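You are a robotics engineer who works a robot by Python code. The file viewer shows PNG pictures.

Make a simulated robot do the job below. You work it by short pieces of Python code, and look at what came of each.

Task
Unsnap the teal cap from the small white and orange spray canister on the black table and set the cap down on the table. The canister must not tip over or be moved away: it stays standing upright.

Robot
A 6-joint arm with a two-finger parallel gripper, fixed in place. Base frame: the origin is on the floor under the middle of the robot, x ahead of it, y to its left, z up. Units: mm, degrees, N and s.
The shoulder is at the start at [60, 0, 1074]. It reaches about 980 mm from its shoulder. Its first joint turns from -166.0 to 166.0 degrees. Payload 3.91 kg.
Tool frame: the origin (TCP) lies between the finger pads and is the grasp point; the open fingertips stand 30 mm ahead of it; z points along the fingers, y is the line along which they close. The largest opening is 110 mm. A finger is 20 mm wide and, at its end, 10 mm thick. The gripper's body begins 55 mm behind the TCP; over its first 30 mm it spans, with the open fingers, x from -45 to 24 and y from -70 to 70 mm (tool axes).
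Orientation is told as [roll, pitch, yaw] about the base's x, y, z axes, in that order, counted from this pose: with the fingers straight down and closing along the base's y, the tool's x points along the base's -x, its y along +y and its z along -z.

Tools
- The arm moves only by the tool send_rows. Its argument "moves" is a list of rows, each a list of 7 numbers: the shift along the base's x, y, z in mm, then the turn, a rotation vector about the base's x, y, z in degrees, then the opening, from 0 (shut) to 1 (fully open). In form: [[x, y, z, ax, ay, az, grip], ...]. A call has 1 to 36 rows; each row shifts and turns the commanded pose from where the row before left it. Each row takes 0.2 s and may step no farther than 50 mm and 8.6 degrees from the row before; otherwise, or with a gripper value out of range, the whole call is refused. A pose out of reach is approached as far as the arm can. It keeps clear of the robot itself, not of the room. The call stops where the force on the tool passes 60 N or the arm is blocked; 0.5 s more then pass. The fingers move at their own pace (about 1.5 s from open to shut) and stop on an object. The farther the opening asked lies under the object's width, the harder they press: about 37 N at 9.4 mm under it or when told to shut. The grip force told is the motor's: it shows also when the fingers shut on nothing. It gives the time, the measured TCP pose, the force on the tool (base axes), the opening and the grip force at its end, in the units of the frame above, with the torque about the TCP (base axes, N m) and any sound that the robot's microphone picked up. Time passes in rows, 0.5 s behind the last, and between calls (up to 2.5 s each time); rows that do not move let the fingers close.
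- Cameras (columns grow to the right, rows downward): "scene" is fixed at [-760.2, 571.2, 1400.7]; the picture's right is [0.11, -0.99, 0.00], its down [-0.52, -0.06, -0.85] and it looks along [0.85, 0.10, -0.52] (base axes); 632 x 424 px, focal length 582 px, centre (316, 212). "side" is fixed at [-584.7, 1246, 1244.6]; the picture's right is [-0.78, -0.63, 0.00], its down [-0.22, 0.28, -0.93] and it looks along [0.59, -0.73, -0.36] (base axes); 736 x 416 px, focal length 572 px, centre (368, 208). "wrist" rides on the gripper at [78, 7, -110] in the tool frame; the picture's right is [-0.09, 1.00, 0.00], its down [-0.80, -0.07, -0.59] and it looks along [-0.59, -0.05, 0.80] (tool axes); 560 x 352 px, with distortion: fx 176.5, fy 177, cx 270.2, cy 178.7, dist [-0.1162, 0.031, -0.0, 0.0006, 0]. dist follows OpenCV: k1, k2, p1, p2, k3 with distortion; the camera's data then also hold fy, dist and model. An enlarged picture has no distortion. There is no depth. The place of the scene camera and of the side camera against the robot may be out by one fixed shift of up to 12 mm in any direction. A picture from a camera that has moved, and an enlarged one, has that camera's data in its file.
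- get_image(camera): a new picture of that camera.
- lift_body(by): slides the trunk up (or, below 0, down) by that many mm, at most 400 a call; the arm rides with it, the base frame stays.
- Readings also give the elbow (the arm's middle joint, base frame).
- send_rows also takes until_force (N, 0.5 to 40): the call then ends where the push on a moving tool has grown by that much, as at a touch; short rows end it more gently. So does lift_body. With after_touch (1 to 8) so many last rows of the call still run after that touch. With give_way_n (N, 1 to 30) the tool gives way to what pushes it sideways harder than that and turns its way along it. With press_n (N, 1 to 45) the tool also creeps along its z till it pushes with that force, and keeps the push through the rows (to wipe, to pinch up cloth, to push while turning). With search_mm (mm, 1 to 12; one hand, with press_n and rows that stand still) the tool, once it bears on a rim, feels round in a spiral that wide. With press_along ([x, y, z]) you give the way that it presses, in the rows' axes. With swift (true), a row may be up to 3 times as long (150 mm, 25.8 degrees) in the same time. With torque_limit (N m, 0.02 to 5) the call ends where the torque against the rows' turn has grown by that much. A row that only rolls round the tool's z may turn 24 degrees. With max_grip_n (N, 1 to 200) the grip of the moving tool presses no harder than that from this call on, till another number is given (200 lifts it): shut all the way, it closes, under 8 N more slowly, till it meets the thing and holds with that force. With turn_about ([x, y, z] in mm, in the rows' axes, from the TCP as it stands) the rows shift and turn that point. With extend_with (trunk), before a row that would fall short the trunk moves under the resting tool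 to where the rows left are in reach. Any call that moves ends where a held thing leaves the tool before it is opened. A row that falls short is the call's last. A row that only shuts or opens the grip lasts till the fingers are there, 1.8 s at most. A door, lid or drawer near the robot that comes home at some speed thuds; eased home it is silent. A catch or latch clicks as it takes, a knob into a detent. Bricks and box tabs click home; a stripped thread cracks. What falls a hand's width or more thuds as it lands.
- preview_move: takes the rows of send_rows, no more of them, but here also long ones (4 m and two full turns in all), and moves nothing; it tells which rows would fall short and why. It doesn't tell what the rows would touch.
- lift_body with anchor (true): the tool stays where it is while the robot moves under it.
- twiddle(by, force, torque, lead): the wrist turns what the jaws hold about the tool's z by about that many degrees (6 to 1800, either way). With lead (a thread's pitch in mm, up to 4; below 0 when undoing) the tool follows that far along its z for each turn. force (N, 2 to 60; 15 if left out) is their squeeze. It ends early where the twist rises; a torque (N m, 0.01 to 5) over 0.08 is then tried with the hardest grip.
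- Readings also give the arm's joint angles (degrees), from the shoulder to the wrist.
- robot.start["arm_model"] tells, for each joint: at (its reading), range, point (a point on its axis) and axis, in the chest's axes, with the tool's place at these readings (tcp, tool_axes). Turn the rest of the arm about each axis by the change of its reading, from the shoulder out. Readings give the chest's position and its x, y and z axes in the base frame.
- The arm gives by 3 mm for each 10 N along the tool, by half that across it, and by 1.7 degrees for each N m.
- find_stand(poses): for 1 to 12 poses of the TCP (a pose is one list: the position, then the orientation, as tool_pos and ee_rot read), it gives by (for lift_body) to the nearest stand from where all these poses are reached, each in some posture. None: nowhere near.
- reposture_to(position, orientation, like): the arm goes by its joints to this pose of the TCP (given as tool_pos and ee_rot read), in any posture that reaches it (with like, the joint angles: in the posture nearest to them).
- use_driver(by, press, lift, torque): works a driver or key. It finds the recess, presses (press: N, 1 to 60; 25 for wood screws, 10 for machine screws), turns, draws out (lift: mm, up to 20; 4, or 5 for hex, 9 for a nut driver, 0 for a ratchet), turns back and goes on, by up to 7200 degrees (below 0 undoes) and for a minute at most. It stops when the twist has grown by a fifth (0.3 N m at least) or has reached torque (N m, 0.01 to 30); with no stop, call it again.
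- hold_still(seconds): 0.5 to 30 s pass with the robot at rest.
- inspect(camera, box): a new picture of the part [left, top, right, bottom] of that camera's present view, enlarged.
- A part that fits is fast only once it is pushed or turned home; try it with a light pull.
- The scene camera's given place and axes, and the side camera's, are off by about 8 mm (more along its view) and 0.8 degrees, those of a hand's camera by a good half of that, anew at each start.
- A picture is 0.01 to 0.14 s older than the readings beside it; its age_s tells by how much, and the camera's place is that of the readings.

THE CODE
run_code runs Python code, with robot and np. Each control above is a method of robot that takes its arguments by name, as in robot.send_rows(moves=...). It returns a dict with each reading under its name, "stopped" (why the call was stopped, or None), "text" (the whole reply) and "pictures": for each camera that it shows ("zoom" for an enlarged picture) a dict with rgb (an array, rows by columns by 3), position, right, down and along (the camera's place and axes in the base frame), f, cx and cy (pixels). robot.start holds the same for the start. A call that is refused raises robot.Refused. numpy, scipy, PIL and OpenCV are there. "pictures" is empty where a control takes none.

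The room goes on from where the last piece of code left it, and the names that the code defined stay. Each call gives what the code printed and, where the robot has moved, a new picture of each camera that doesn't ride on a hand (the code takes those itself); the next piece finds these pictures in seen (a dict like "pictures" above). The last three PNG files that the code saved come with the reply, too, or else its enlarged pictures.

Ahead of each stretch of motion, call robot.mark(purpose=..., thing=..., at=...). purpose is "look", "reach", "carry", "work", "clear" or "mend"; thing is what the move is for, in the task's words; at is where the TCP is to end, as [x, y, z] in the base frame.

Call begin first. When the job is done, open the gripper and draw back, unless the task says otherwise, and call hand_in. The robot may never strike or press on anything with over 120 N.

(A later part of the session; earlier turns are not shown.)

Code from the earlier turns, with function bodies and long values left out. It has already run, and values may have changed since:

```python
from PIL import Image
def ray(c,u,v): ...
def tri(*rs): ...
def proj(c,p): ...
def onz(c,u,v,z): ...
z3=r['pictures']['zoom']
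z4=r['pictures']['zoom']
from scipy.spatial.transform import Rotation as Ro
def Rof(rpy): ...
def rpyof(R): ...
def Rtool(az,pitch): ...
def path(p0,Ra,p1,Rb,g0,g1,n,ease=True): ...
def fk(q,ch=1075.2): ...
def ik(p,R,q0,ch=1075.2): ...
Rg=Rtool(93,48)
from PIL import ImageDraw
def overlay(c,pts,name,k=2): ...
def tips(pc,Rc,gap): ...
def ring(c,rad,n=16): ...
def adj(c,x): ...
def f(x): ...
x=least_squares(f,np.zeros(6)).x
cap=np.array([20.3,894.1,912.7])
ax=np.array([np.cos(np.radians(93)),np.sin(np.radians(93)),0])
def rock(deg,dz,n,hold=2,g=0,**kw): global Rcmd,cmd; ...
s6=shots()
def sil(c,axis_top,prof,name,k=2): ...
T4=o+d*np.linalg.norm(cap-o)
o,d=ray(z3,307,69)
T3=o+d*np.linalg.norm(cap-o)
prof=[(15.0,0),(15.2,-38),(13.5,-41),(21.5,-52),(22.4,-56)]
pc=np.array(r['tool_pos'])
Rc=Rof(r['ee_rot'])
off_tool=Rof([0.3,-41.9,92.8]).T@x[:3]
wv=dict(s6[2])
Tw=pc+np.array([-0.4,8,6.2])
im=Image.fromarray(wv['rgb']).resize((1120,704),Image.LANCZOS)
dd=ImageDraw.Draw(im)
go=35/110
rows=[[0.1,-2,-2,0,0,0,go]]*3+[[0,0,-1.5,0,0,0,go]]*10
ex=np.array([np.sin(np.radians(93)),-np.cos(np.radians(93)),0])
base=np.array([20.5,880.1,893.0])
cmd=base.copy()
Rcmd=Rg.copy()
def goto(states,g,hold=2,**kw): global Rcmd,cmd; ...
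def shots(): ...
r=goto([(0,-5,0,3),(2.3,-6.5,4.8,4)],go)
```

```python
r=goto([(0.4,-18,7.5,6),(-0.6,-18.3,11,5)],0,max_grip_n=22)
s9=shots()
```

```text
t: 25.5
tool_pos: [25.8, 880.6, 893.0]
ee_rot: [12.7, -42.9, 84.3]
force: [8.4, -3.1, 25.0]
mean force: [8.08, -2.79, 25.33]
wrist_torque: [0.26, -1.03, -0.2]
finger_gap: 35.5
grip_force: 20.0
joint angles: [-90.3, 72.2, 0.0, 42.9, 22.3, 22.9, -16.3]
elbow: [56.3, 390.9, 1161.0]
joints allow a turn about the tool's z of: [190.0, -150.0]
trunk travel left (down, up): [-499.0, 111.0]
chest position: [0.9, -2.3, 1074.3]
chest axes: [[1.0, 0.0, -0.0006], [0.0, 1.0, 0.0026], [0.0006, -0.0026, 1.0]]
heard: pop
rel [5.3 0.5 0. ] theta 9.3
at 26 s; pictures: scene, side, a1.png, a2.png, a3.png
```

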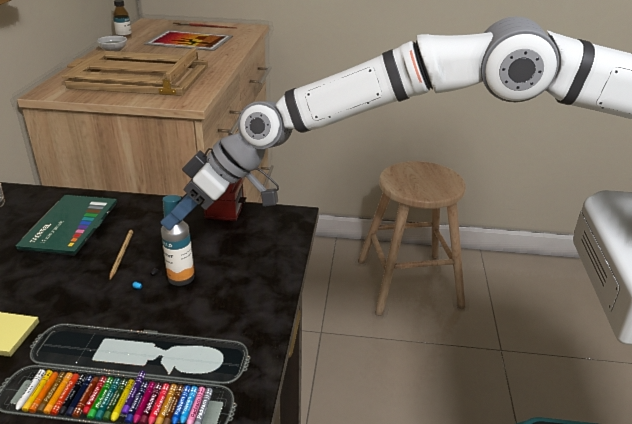

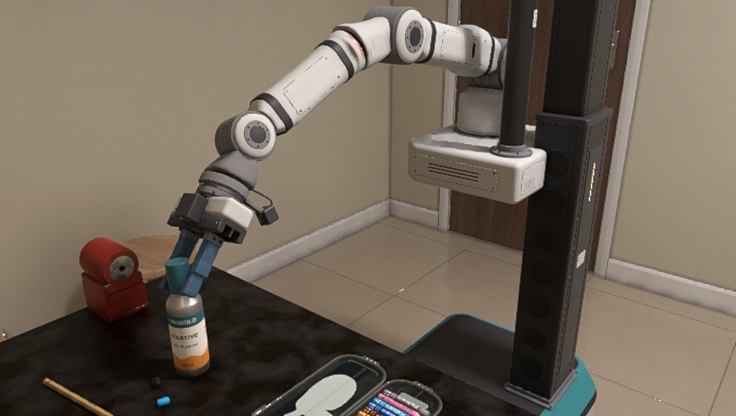

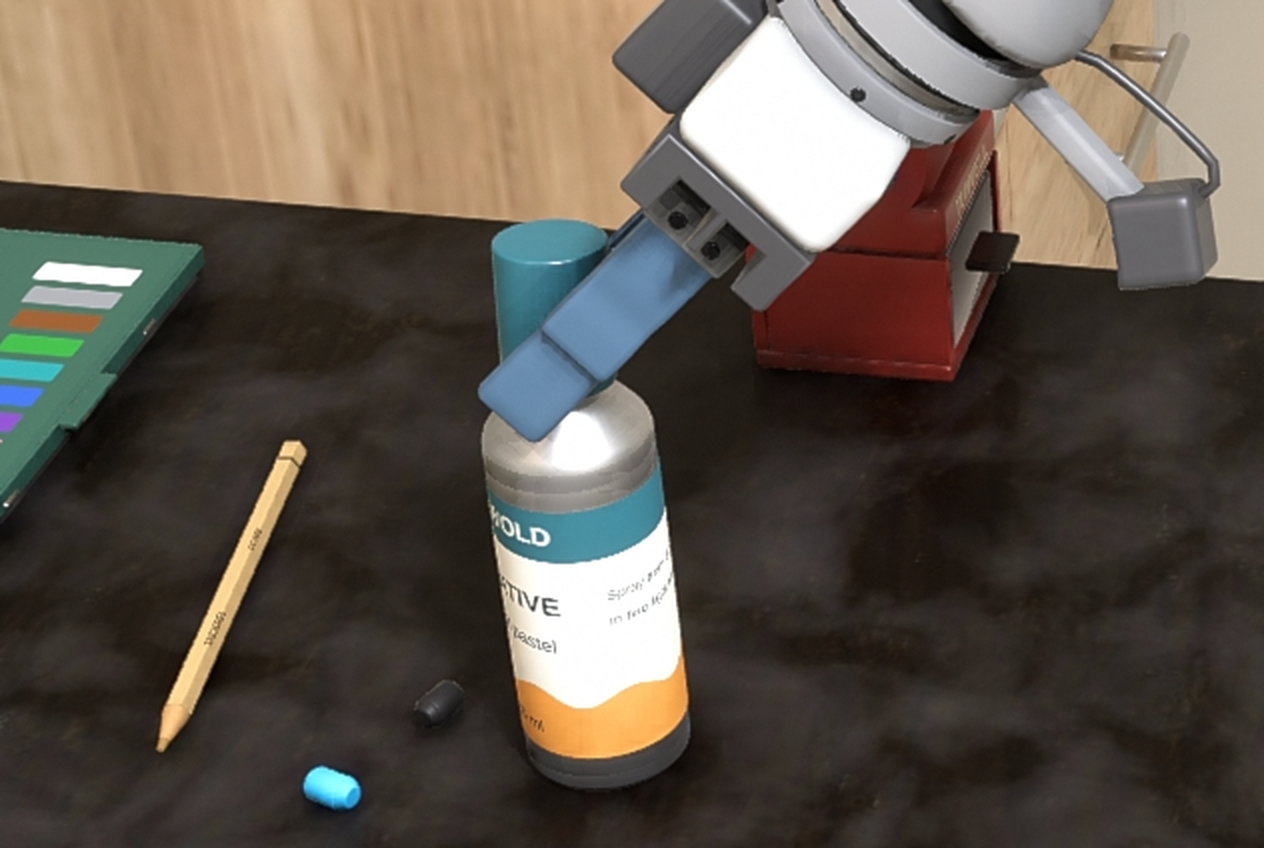

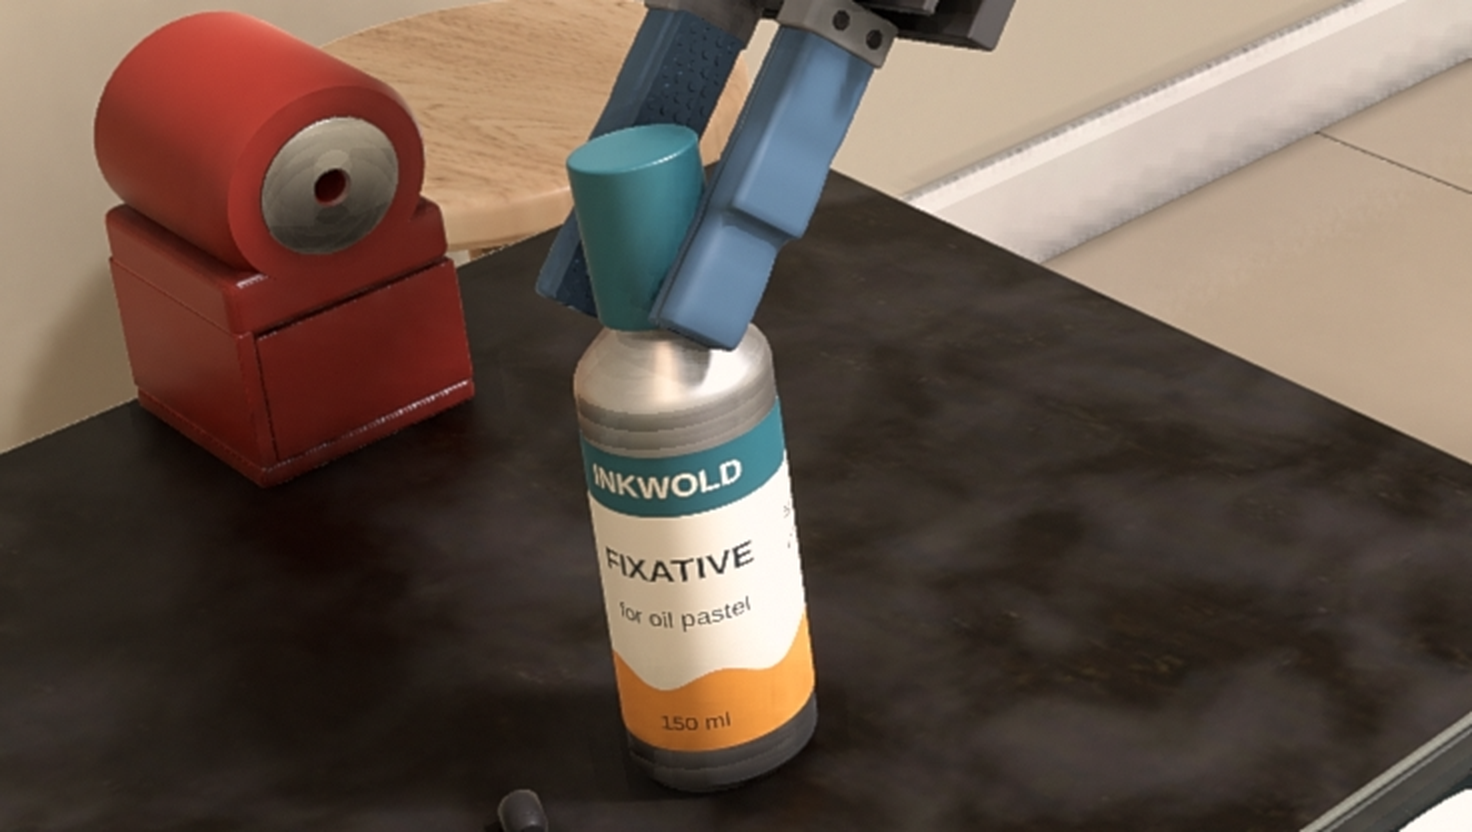

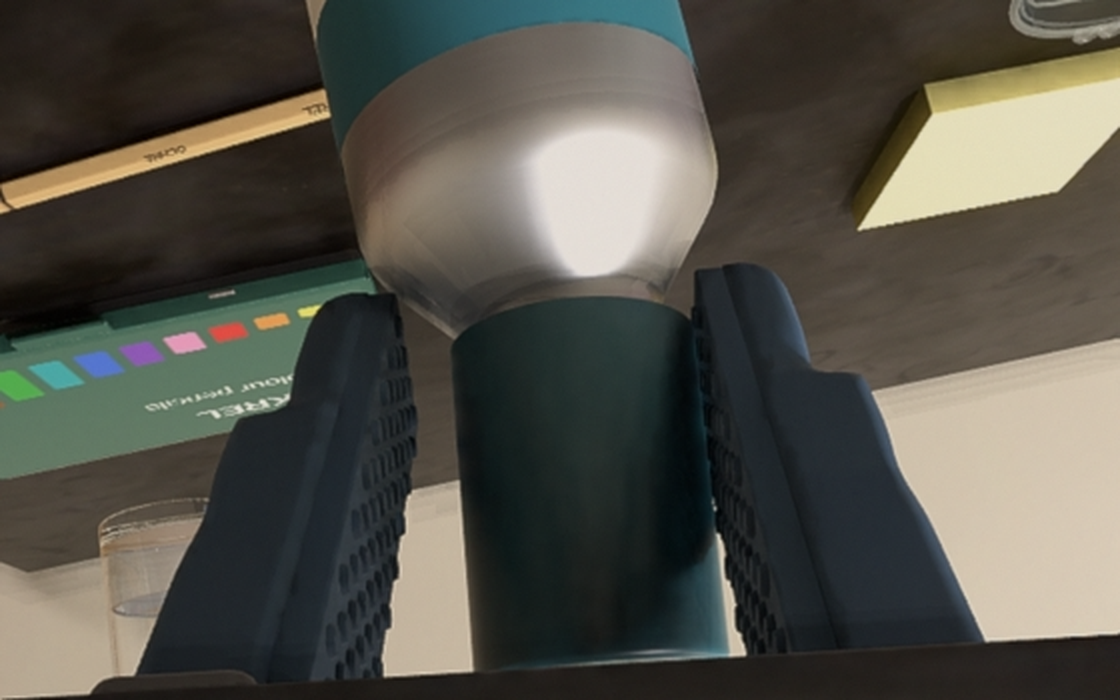

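```python
def st(dx,dy,dz,th): return base+ex*dx+ax*dy+[0,0,dz], Ro.from_rotvec(ax*th,degrees=True).as_matrix()@Rg
g2=43/110
rows=[]
for (s_,g,n) in [((2.8,0,-5.5,8.3),0,4),((3.0,0,0,7),g2,2),((1.6,1.5,6,3.5),g2,2),((0.2,6,14,0),g2,3)]:
    p,R=st(*s_); rows+=path(cmd,Rcmd,p,R,g,g,n,ease=False); cmd,Rcmd=p,R
robot.mark(purpose='reach',thing='teal cap',at=[float(v) for v in cmd])
r=robot.send_rows(moves=rows,max_grip_n=14); print(r['text'],cmd)
s10=shots()
```

```text
t: 28.2
tool_pos: [20.9, 887.0, 908.1]
ee_rot: [-0.2, -42.1, 93.0]
force: [-0.7, 0.5, -0.7]
wrist_torque: [0.0, 0.0, 0.0]
finger_gap: 42.8
grip_force: 0.0
joint angles: [-92.5, 72.2, 0.0, 39.2, 0.5, 26.6, -0.7]
elbow: [43.4, 391.2, 1164.1]
joints allow a turn about the tool's z of: [170.0, -170.0]
trunk travel left (down, up): [-499.0, 111.0]
chest position: [0.2, 0.1, 1074.5]
chest axes: [[1.0, 0.0, 0.0], [0.0, 1.0, 0.0], [0.0, 0.0, 1.0]] [ 20.38571017 886.1022444  907.        ]
at 28 s; pictures: scene, side, a1.png, a2.png, a3.png
```

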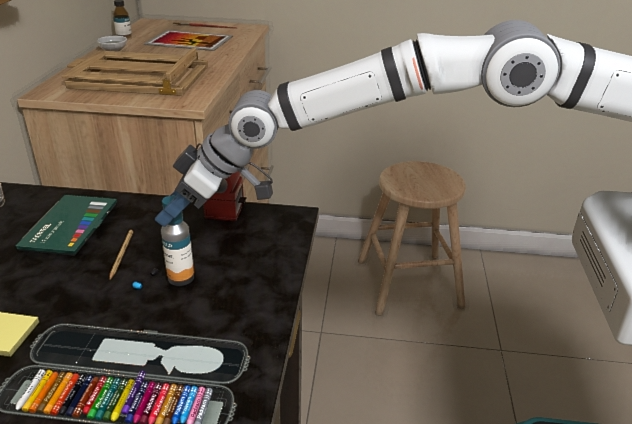

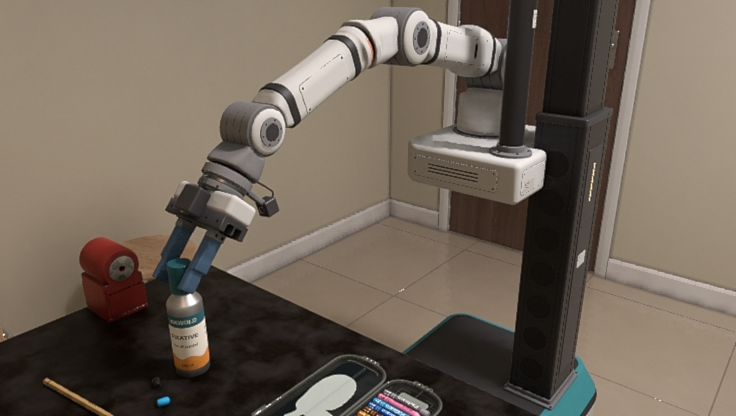

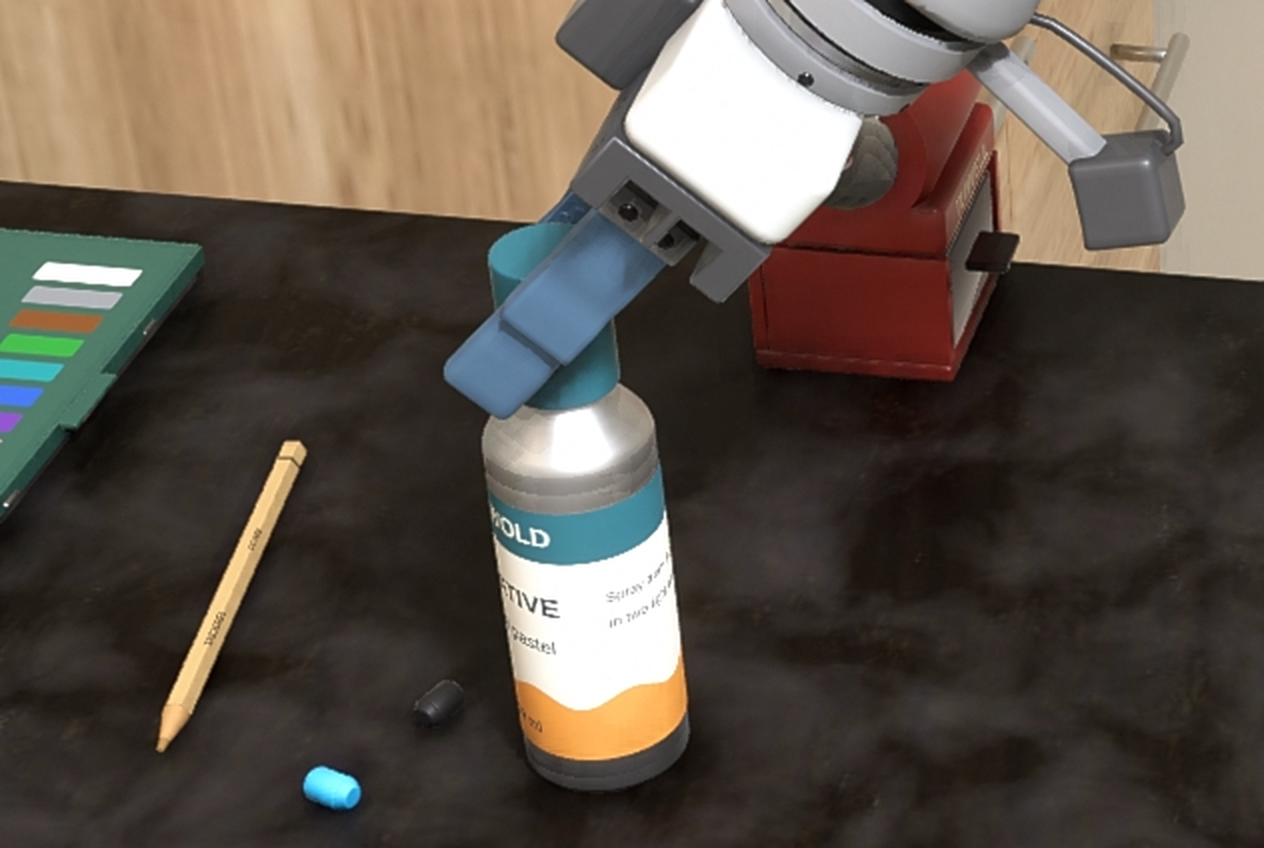

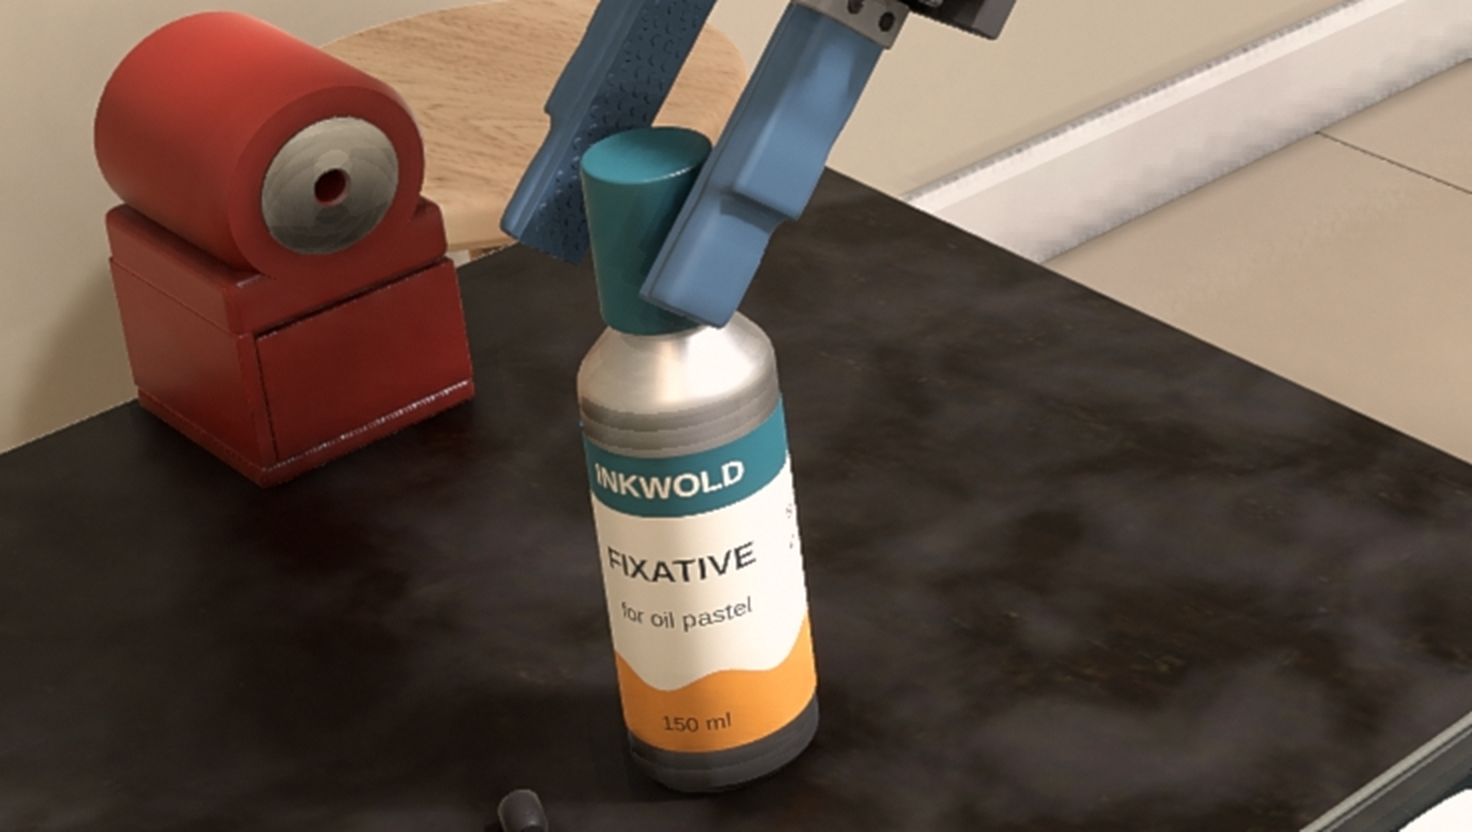

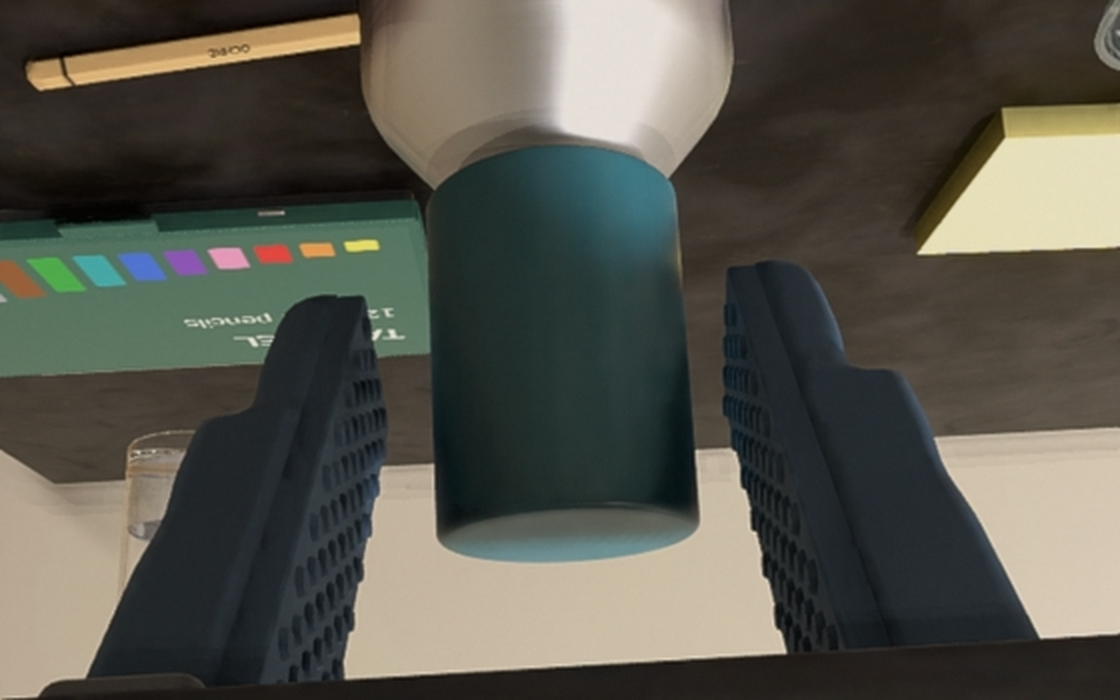

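```python
robot.mark(purpose='reach',thing='teal cap',at=[float(v) for v in cmd+[-1.1,0,0]])
r=robot.send_rows(moves=[[-1.1,0,0,0,0,0,0],[0,0,0,0,0,0,0]],max_grip_n=12); cmd=cmd+[-1.1,0,0]; print(r['text'])
assert r['finger_gap']<31
robot.mark(purpose='work',thing='teal cap',at=[float(v) for v in cmd+[0,0,9]])
r=robot.send_rows(moves=[[0,0,d,0,0,0,0] for d in (1.5,2,2.5,3)]); cmd=cmd+[0,0,9]; print(r['text'])
s11=shots()
```

```text
t: 29.1
tool_pos: [19.6, 888.0, 906.9]
ee_rot: [-0.1, -41.9, 93.0]
force: [-0.2, 0.9, -0.4]
wrist_torque: [0.0, 0.02, 0.01]
finger_gap: 33.9
grip_force: 0.1
joint angles: [-92.6, 72.3, 0.0, 39.0, 0.2, 26.7, -0.4]
elbow: [43.1, 391.6, 1158.8]
joints allow a turn about the tool's z of: [170.0, -170.0]
trunk travel left (down, up): [-499.0, 111.0]
chest position: [0.2, 0.2, 1074.5]
chest axes: [[1.0, 0.0, 0.0], [0.0, 1.0, -0.0001], [0.0, 0.0001, 1.0]]
Traceback (most recent call last):
  File "code21", line 3, in <module>
    assert r['finger_gap']<31
           ^^^^^^^^^^^^^^^^^^
AssertionError
at 29 s; pictures: scene, side
```

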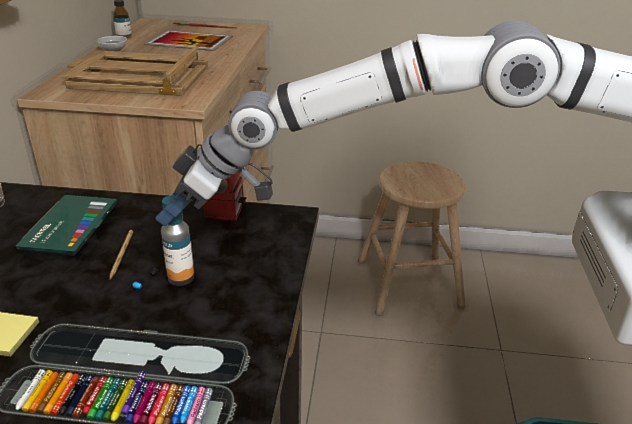

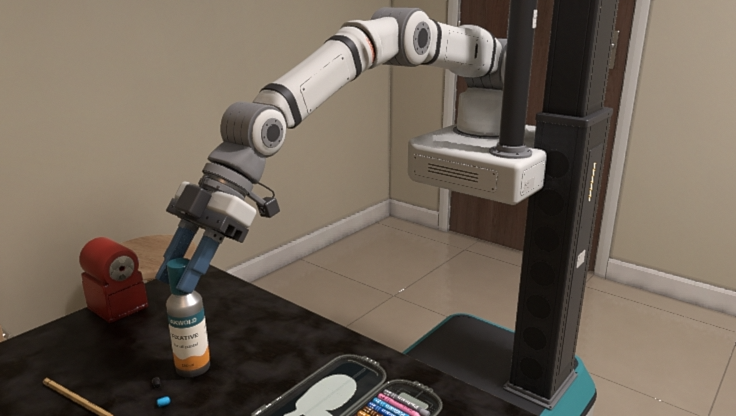

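```python
robot.mark(purpose='work',thing='teal cap',at=[float(v) for v in cmd+[0,0,9]])
r=robot.send_rows(moves=[[0,0,0,0,0,0,0]]*2+[[0,0,d,0,0,0,0] for d in (1.5,2,2.5,3)]); cmd=cmd+[0,0,9]; print(r['text'])
s11=shots()
```

```text
t: 30.7
tool_pos: [20.4, 887.4, 916.5]
ee_rot: [-0.2, -41.9, 93.1]
force: [-0.4, 0.0, -0.2]
wrist_torque: [0.01, 0.04, -0.02]
finger_gap: 28.9
grip_force: 10.9
joint angles: [-92.6, 71.6, 0.0, 39.1, 0.3, 27.3, -0.5]
elbow: [43.9, 392.2, 1162.1]
joints allow a turn about the tool's z of: [170.0, -170.0]
trunk travel left (down, up): [-499.0, 111.0]
chest position: [0.2, 0.2, 1074.5]
chest axes: [[1.0, 0.0, 0.0], [0.0, 1.0, -0.0001], [0.0, 0.0001, 1.0]]
at 31 s; pictures: scene, side, a1.png, a2.png, a3.png
```

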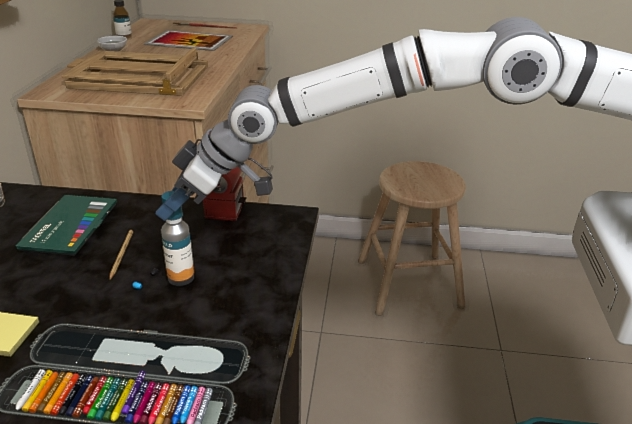

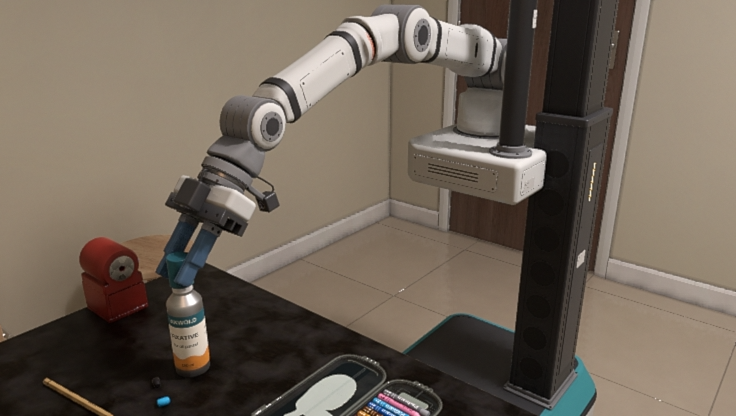

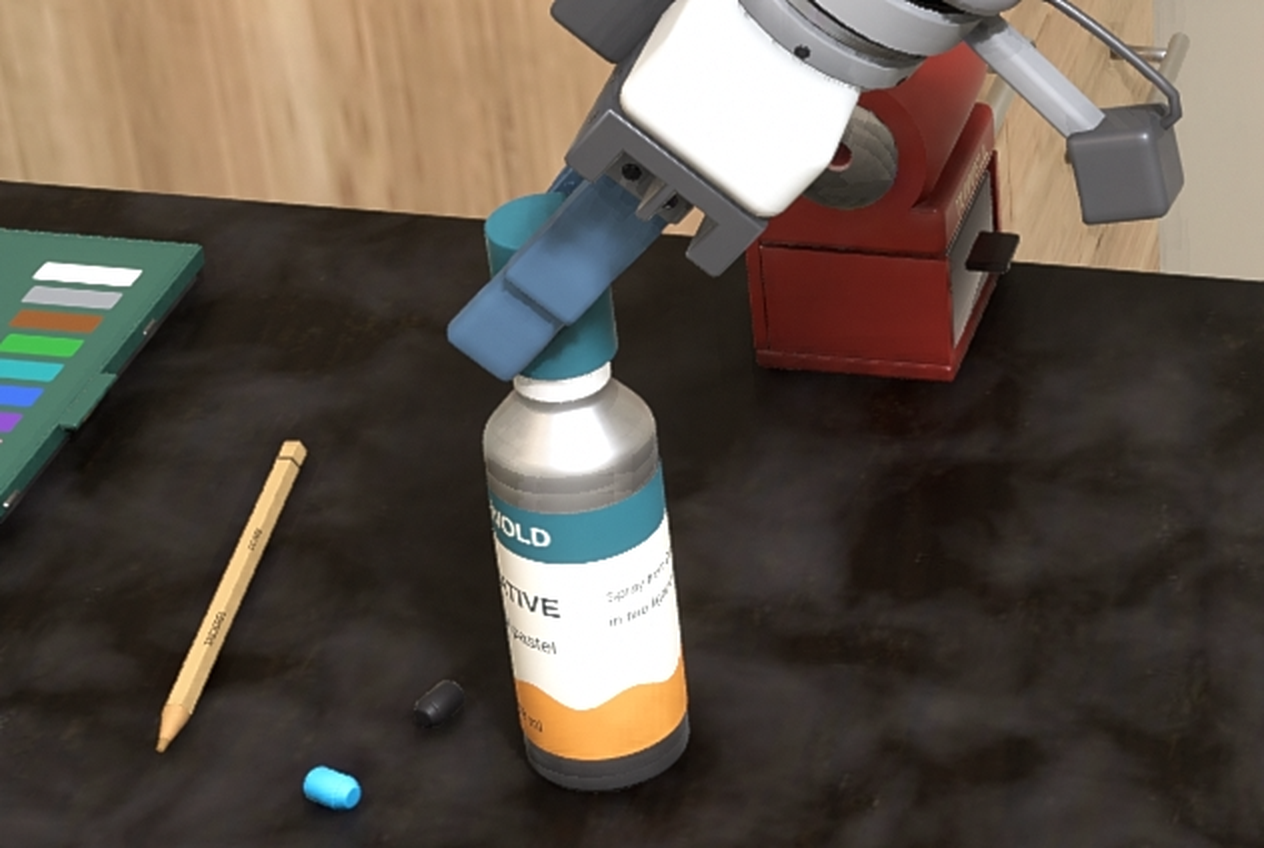

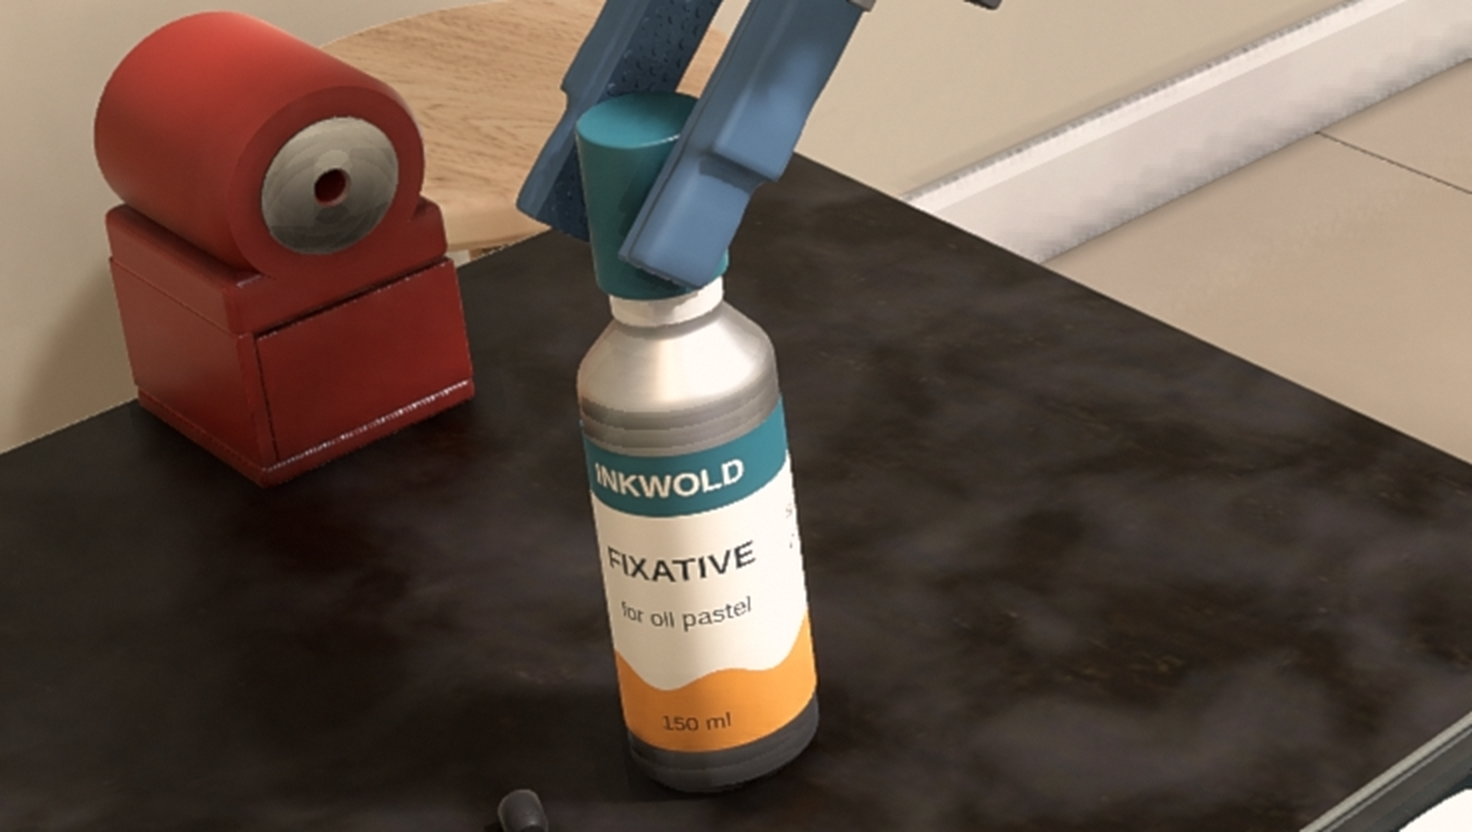

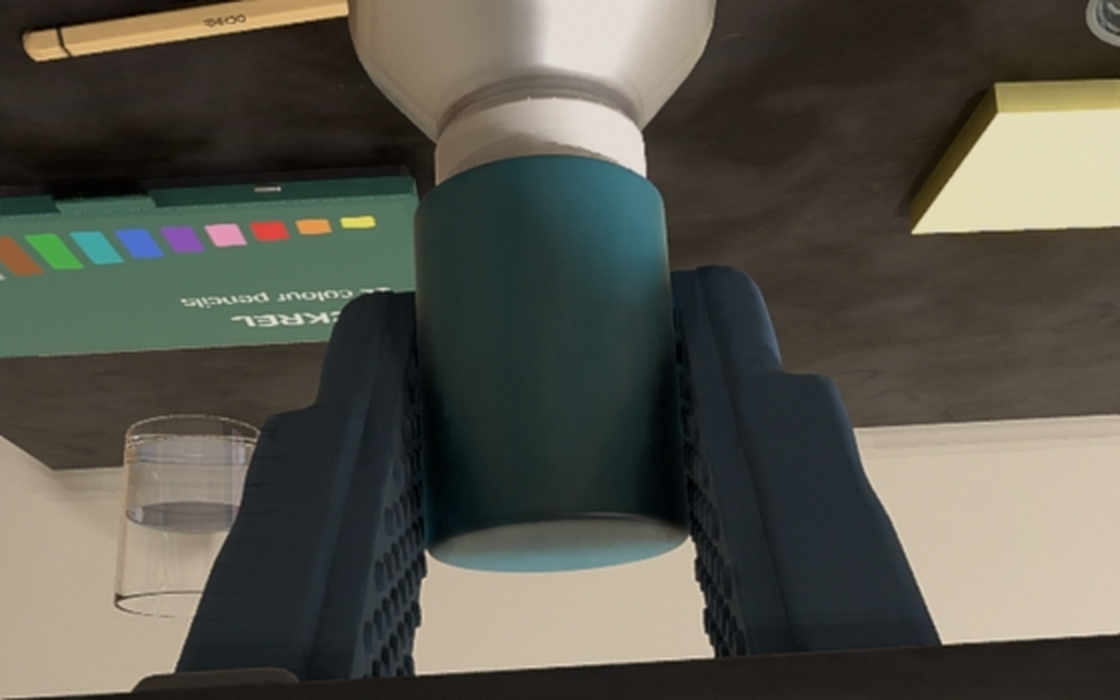

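```python
from scipy.interpolate import PchipInterpolator
place=np.array([95,835,790.5])
W=np.array([cmd,cmd+[0,0,14],cmd+[0,0,34],cmd+[0,0,42],[45,868,960],[82,843,940],[95,835,885],[95,835,825],[95,835,803]])
T=np.array([0,2,4,5,7,9,11,13,15]); Pp=PchipInterpolator(T,W)(np.arange(16))
rows=[[*map(float,d),0,0,0,0] for d in np.diff(Pp,axis=0)]
pv=robot.preview_move(moves=rows+[[0,0,-20,0,0,0,0]])['text']; print(pv)
assert 'every row' in pv
robot.mark(purpose='carry',thing='teal cap',at=[float(v) for v in place])
r=robot.send_rows(moves=rows); cmd=Pp[-1]; print(r['text'])
if r['stopped'] is None:
    r=robot.send_rows(moves=[[0,0,-3,0,0,0,0]]*2+[[0,0,-2,0,0,0,0]]*8,until_force=3); print(r['text'])
b1=robot.inspect(camera='scene',box=[140,180,290,300])['pictures']['zoom']; overlay(b1,[],'a1.png')
b2=robot.inspect(camera='side',box=[130,240,280,385])['pictures']['zoom']; overlay(b2,[],'a2.png')
b3=robot.inspect(camera='wrist',box=[200,80,400,220])['pictures']['zoom']; overlay(b3,[],'a3.png')
```

```text
every row is in reach
t: 34.1
tool_pos: [94.2, 835.8, 804.3]
ee_rot: [-0.1, -41.9, 93.0]
force: [-0.4, 0.9, -0.1]
wrist_torque: [0.01, 0.0, 0.0]
finger_gap: 28.9
grip_force: 10.8
joint angles: [-86.6, 71.7, 0.0, 58.1, 26.1, 9.3, -30.5]
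elbow: [83.3, 393.5, 1163.9]
joints allow a turn about the tool's z of: [200.0, -140.0]
trunk travel left (down, up): [-499.0, 111.0]
chest position: [0.1, 0.3, 1074.5]
chest axes: [[1.0, 0.0, 0.0001], [0.0, 1.0, -0.0002], [-0.0001, 0.0002, 1.0]]
t: 36.9
tool_pos: [95.7, 834.6, 783.2]
ee_rot: [-0.1, -42.1, 92.9]
force: [0.0, 0.3, 1.0]
wrist_torque: [0.0, 0.02, -0.03]
finger_gap: 28.9
grip_force: 10.7
joint angles: [-86.6, 73.8, 0.0, 57.0, 29.4, 8.5, -33.8]
elbow: [85.9, 394.1, 1149.9]
joints allow a turn about the tool's z of: [210.0, -140.0]
trunk travel left (down, up): [-499.0, 111.0]
chest position: [0.1, 0.1, 1074.5]
chest axes: [[1.0, 0.0, 0.0001], [0.0, 1.0, 0.0], [-0.0001, 0.0, 1.0]]
stopped in row 10: the force on the tool changed by as much as was asked; the commanded pose now lies on the row's line, as far along as the tool got
at 37 s; pictures: scene, side, a1.png, a2.png, a3.png
```

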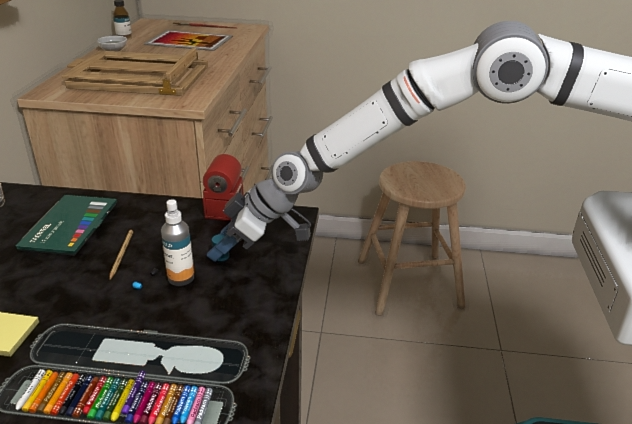

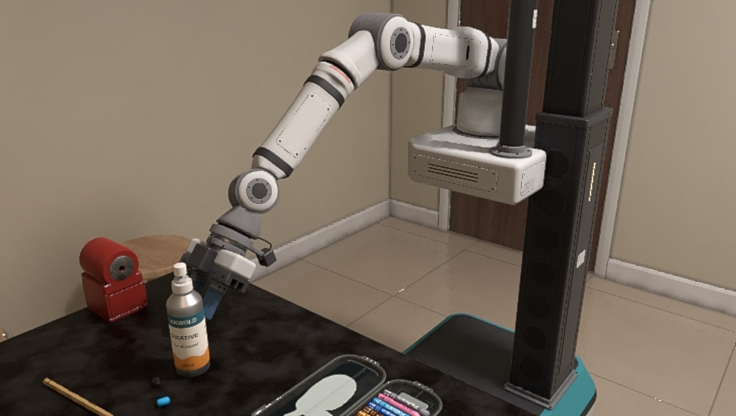

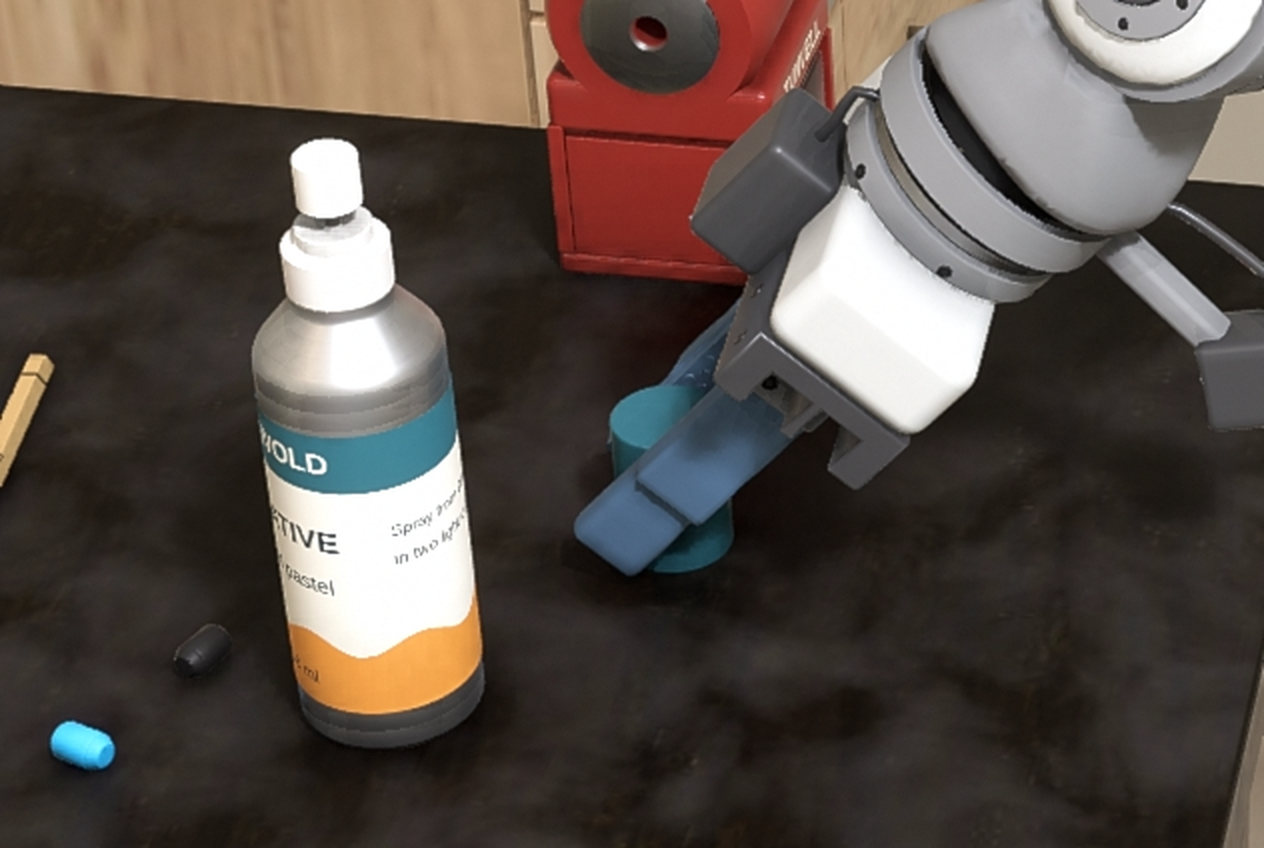

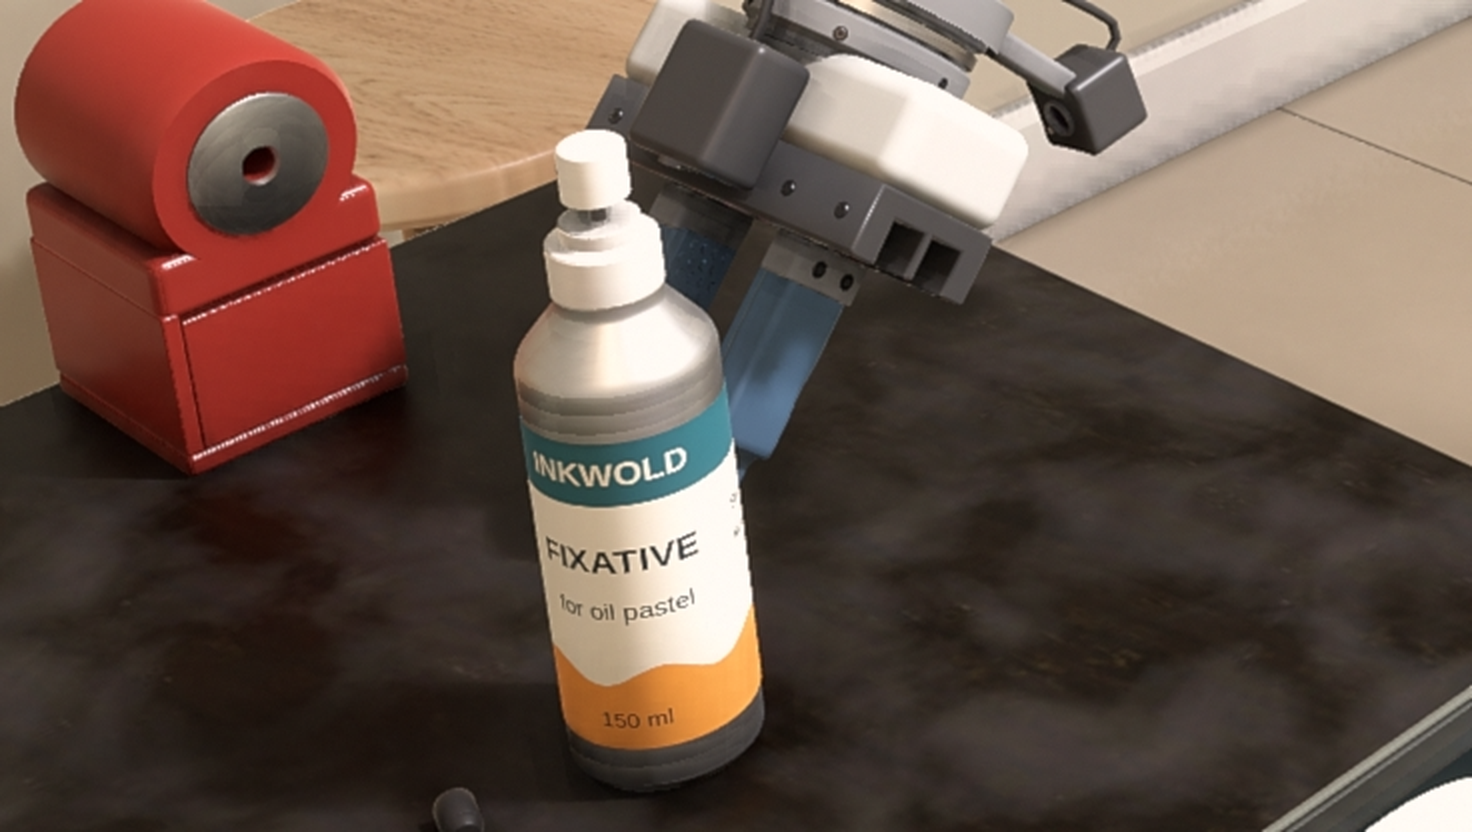

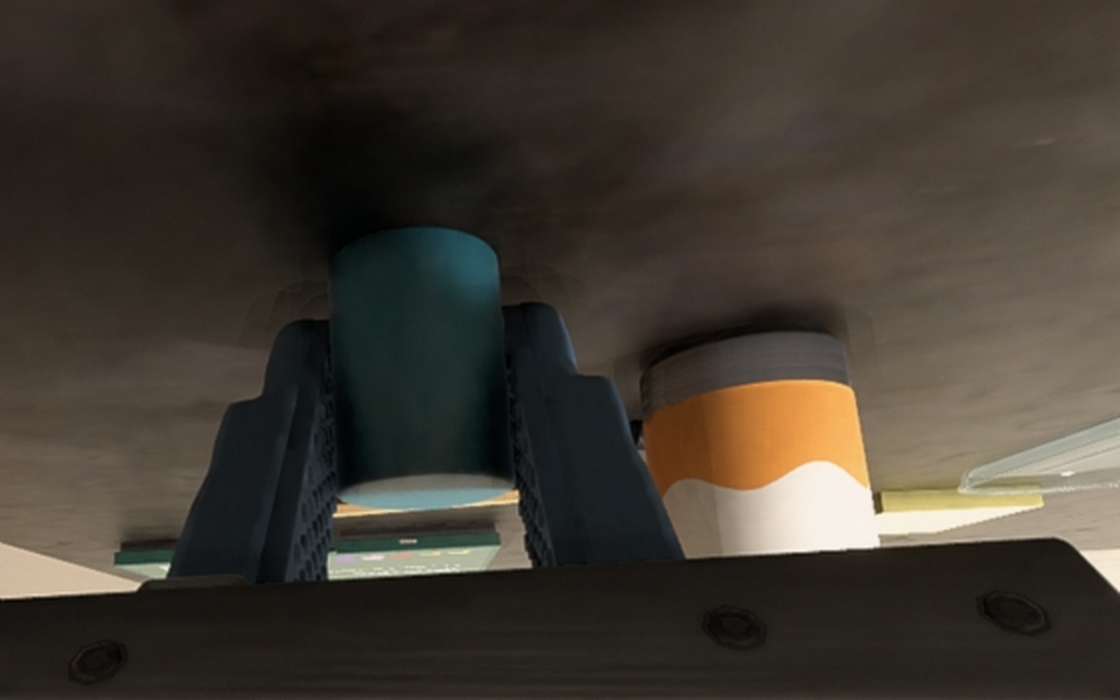

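```python
cmd=np.array([95,835,783.])
end=np.array([105,765,960.]); Re=Rtool(90,60)
g1=56/110
rows=[[0,0,0,0,0,0,g1]]*2
mid=cmd+[1,-12,45]; Rm=Rtool(93,51)
rows+=path(cmd,Rg,mid,Rm,g1,g1,3,ease=False)+path(mid,Rm,end,Re,1,1,6,ease=False)
pv=robot.preview_move(moves=rows)['text']; print(pv)
assert 'every row' in pv
robot.mark(purpose='clear',thing='teal cap',at=[float(v) for v in end])
r=robot.send_rows(moves=rows); print(r['text'])
b1=robot.inspect(camera='scene',box=[100,170,290,305])['pictures']['zoom']; overlay(b1,[],'a1.png')
b2=robot.inspect(camera='side',box=[70,230,290,410])['pictures']['zoom']; overlay(b2,[],'a2.png')
b3=robot.get_image(camera='wrist')['pictures']['wrist']; overlay(b3,[],'a3.png')
```

```text
every row is in reach
t: 40.2
tool_pos: [105.9, 764.8, 958.4]
ee_rot: [0.1, -29.9, 90.0]
force: [-0.9, 0.1, -0.7]
wrist_torque: [-0.02, 0.02, 0.0]
finger_gap: 110.3
grip_force: 0.0
joint angles: [-86.0, 49.9, 0.0, 72.5, 4.5, 27.9, -7.4]
elbow: [84.3, 329.4, 1301.2]
joints allow a turn about the tool's z of: [180.0, -160.0]
trunk travel left (down, up): [-499.0, 111.0]
chest position: [0.1, 0.5, 1074.5]
chest axes: [[1.0, 0.0, 0.0001], [0.0, 1.0, -0.0004], [-0.0001, 0.0004, 1.0]]
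at 40 s; pictures: scene, side, a1.png, a2.png, a3.png
```

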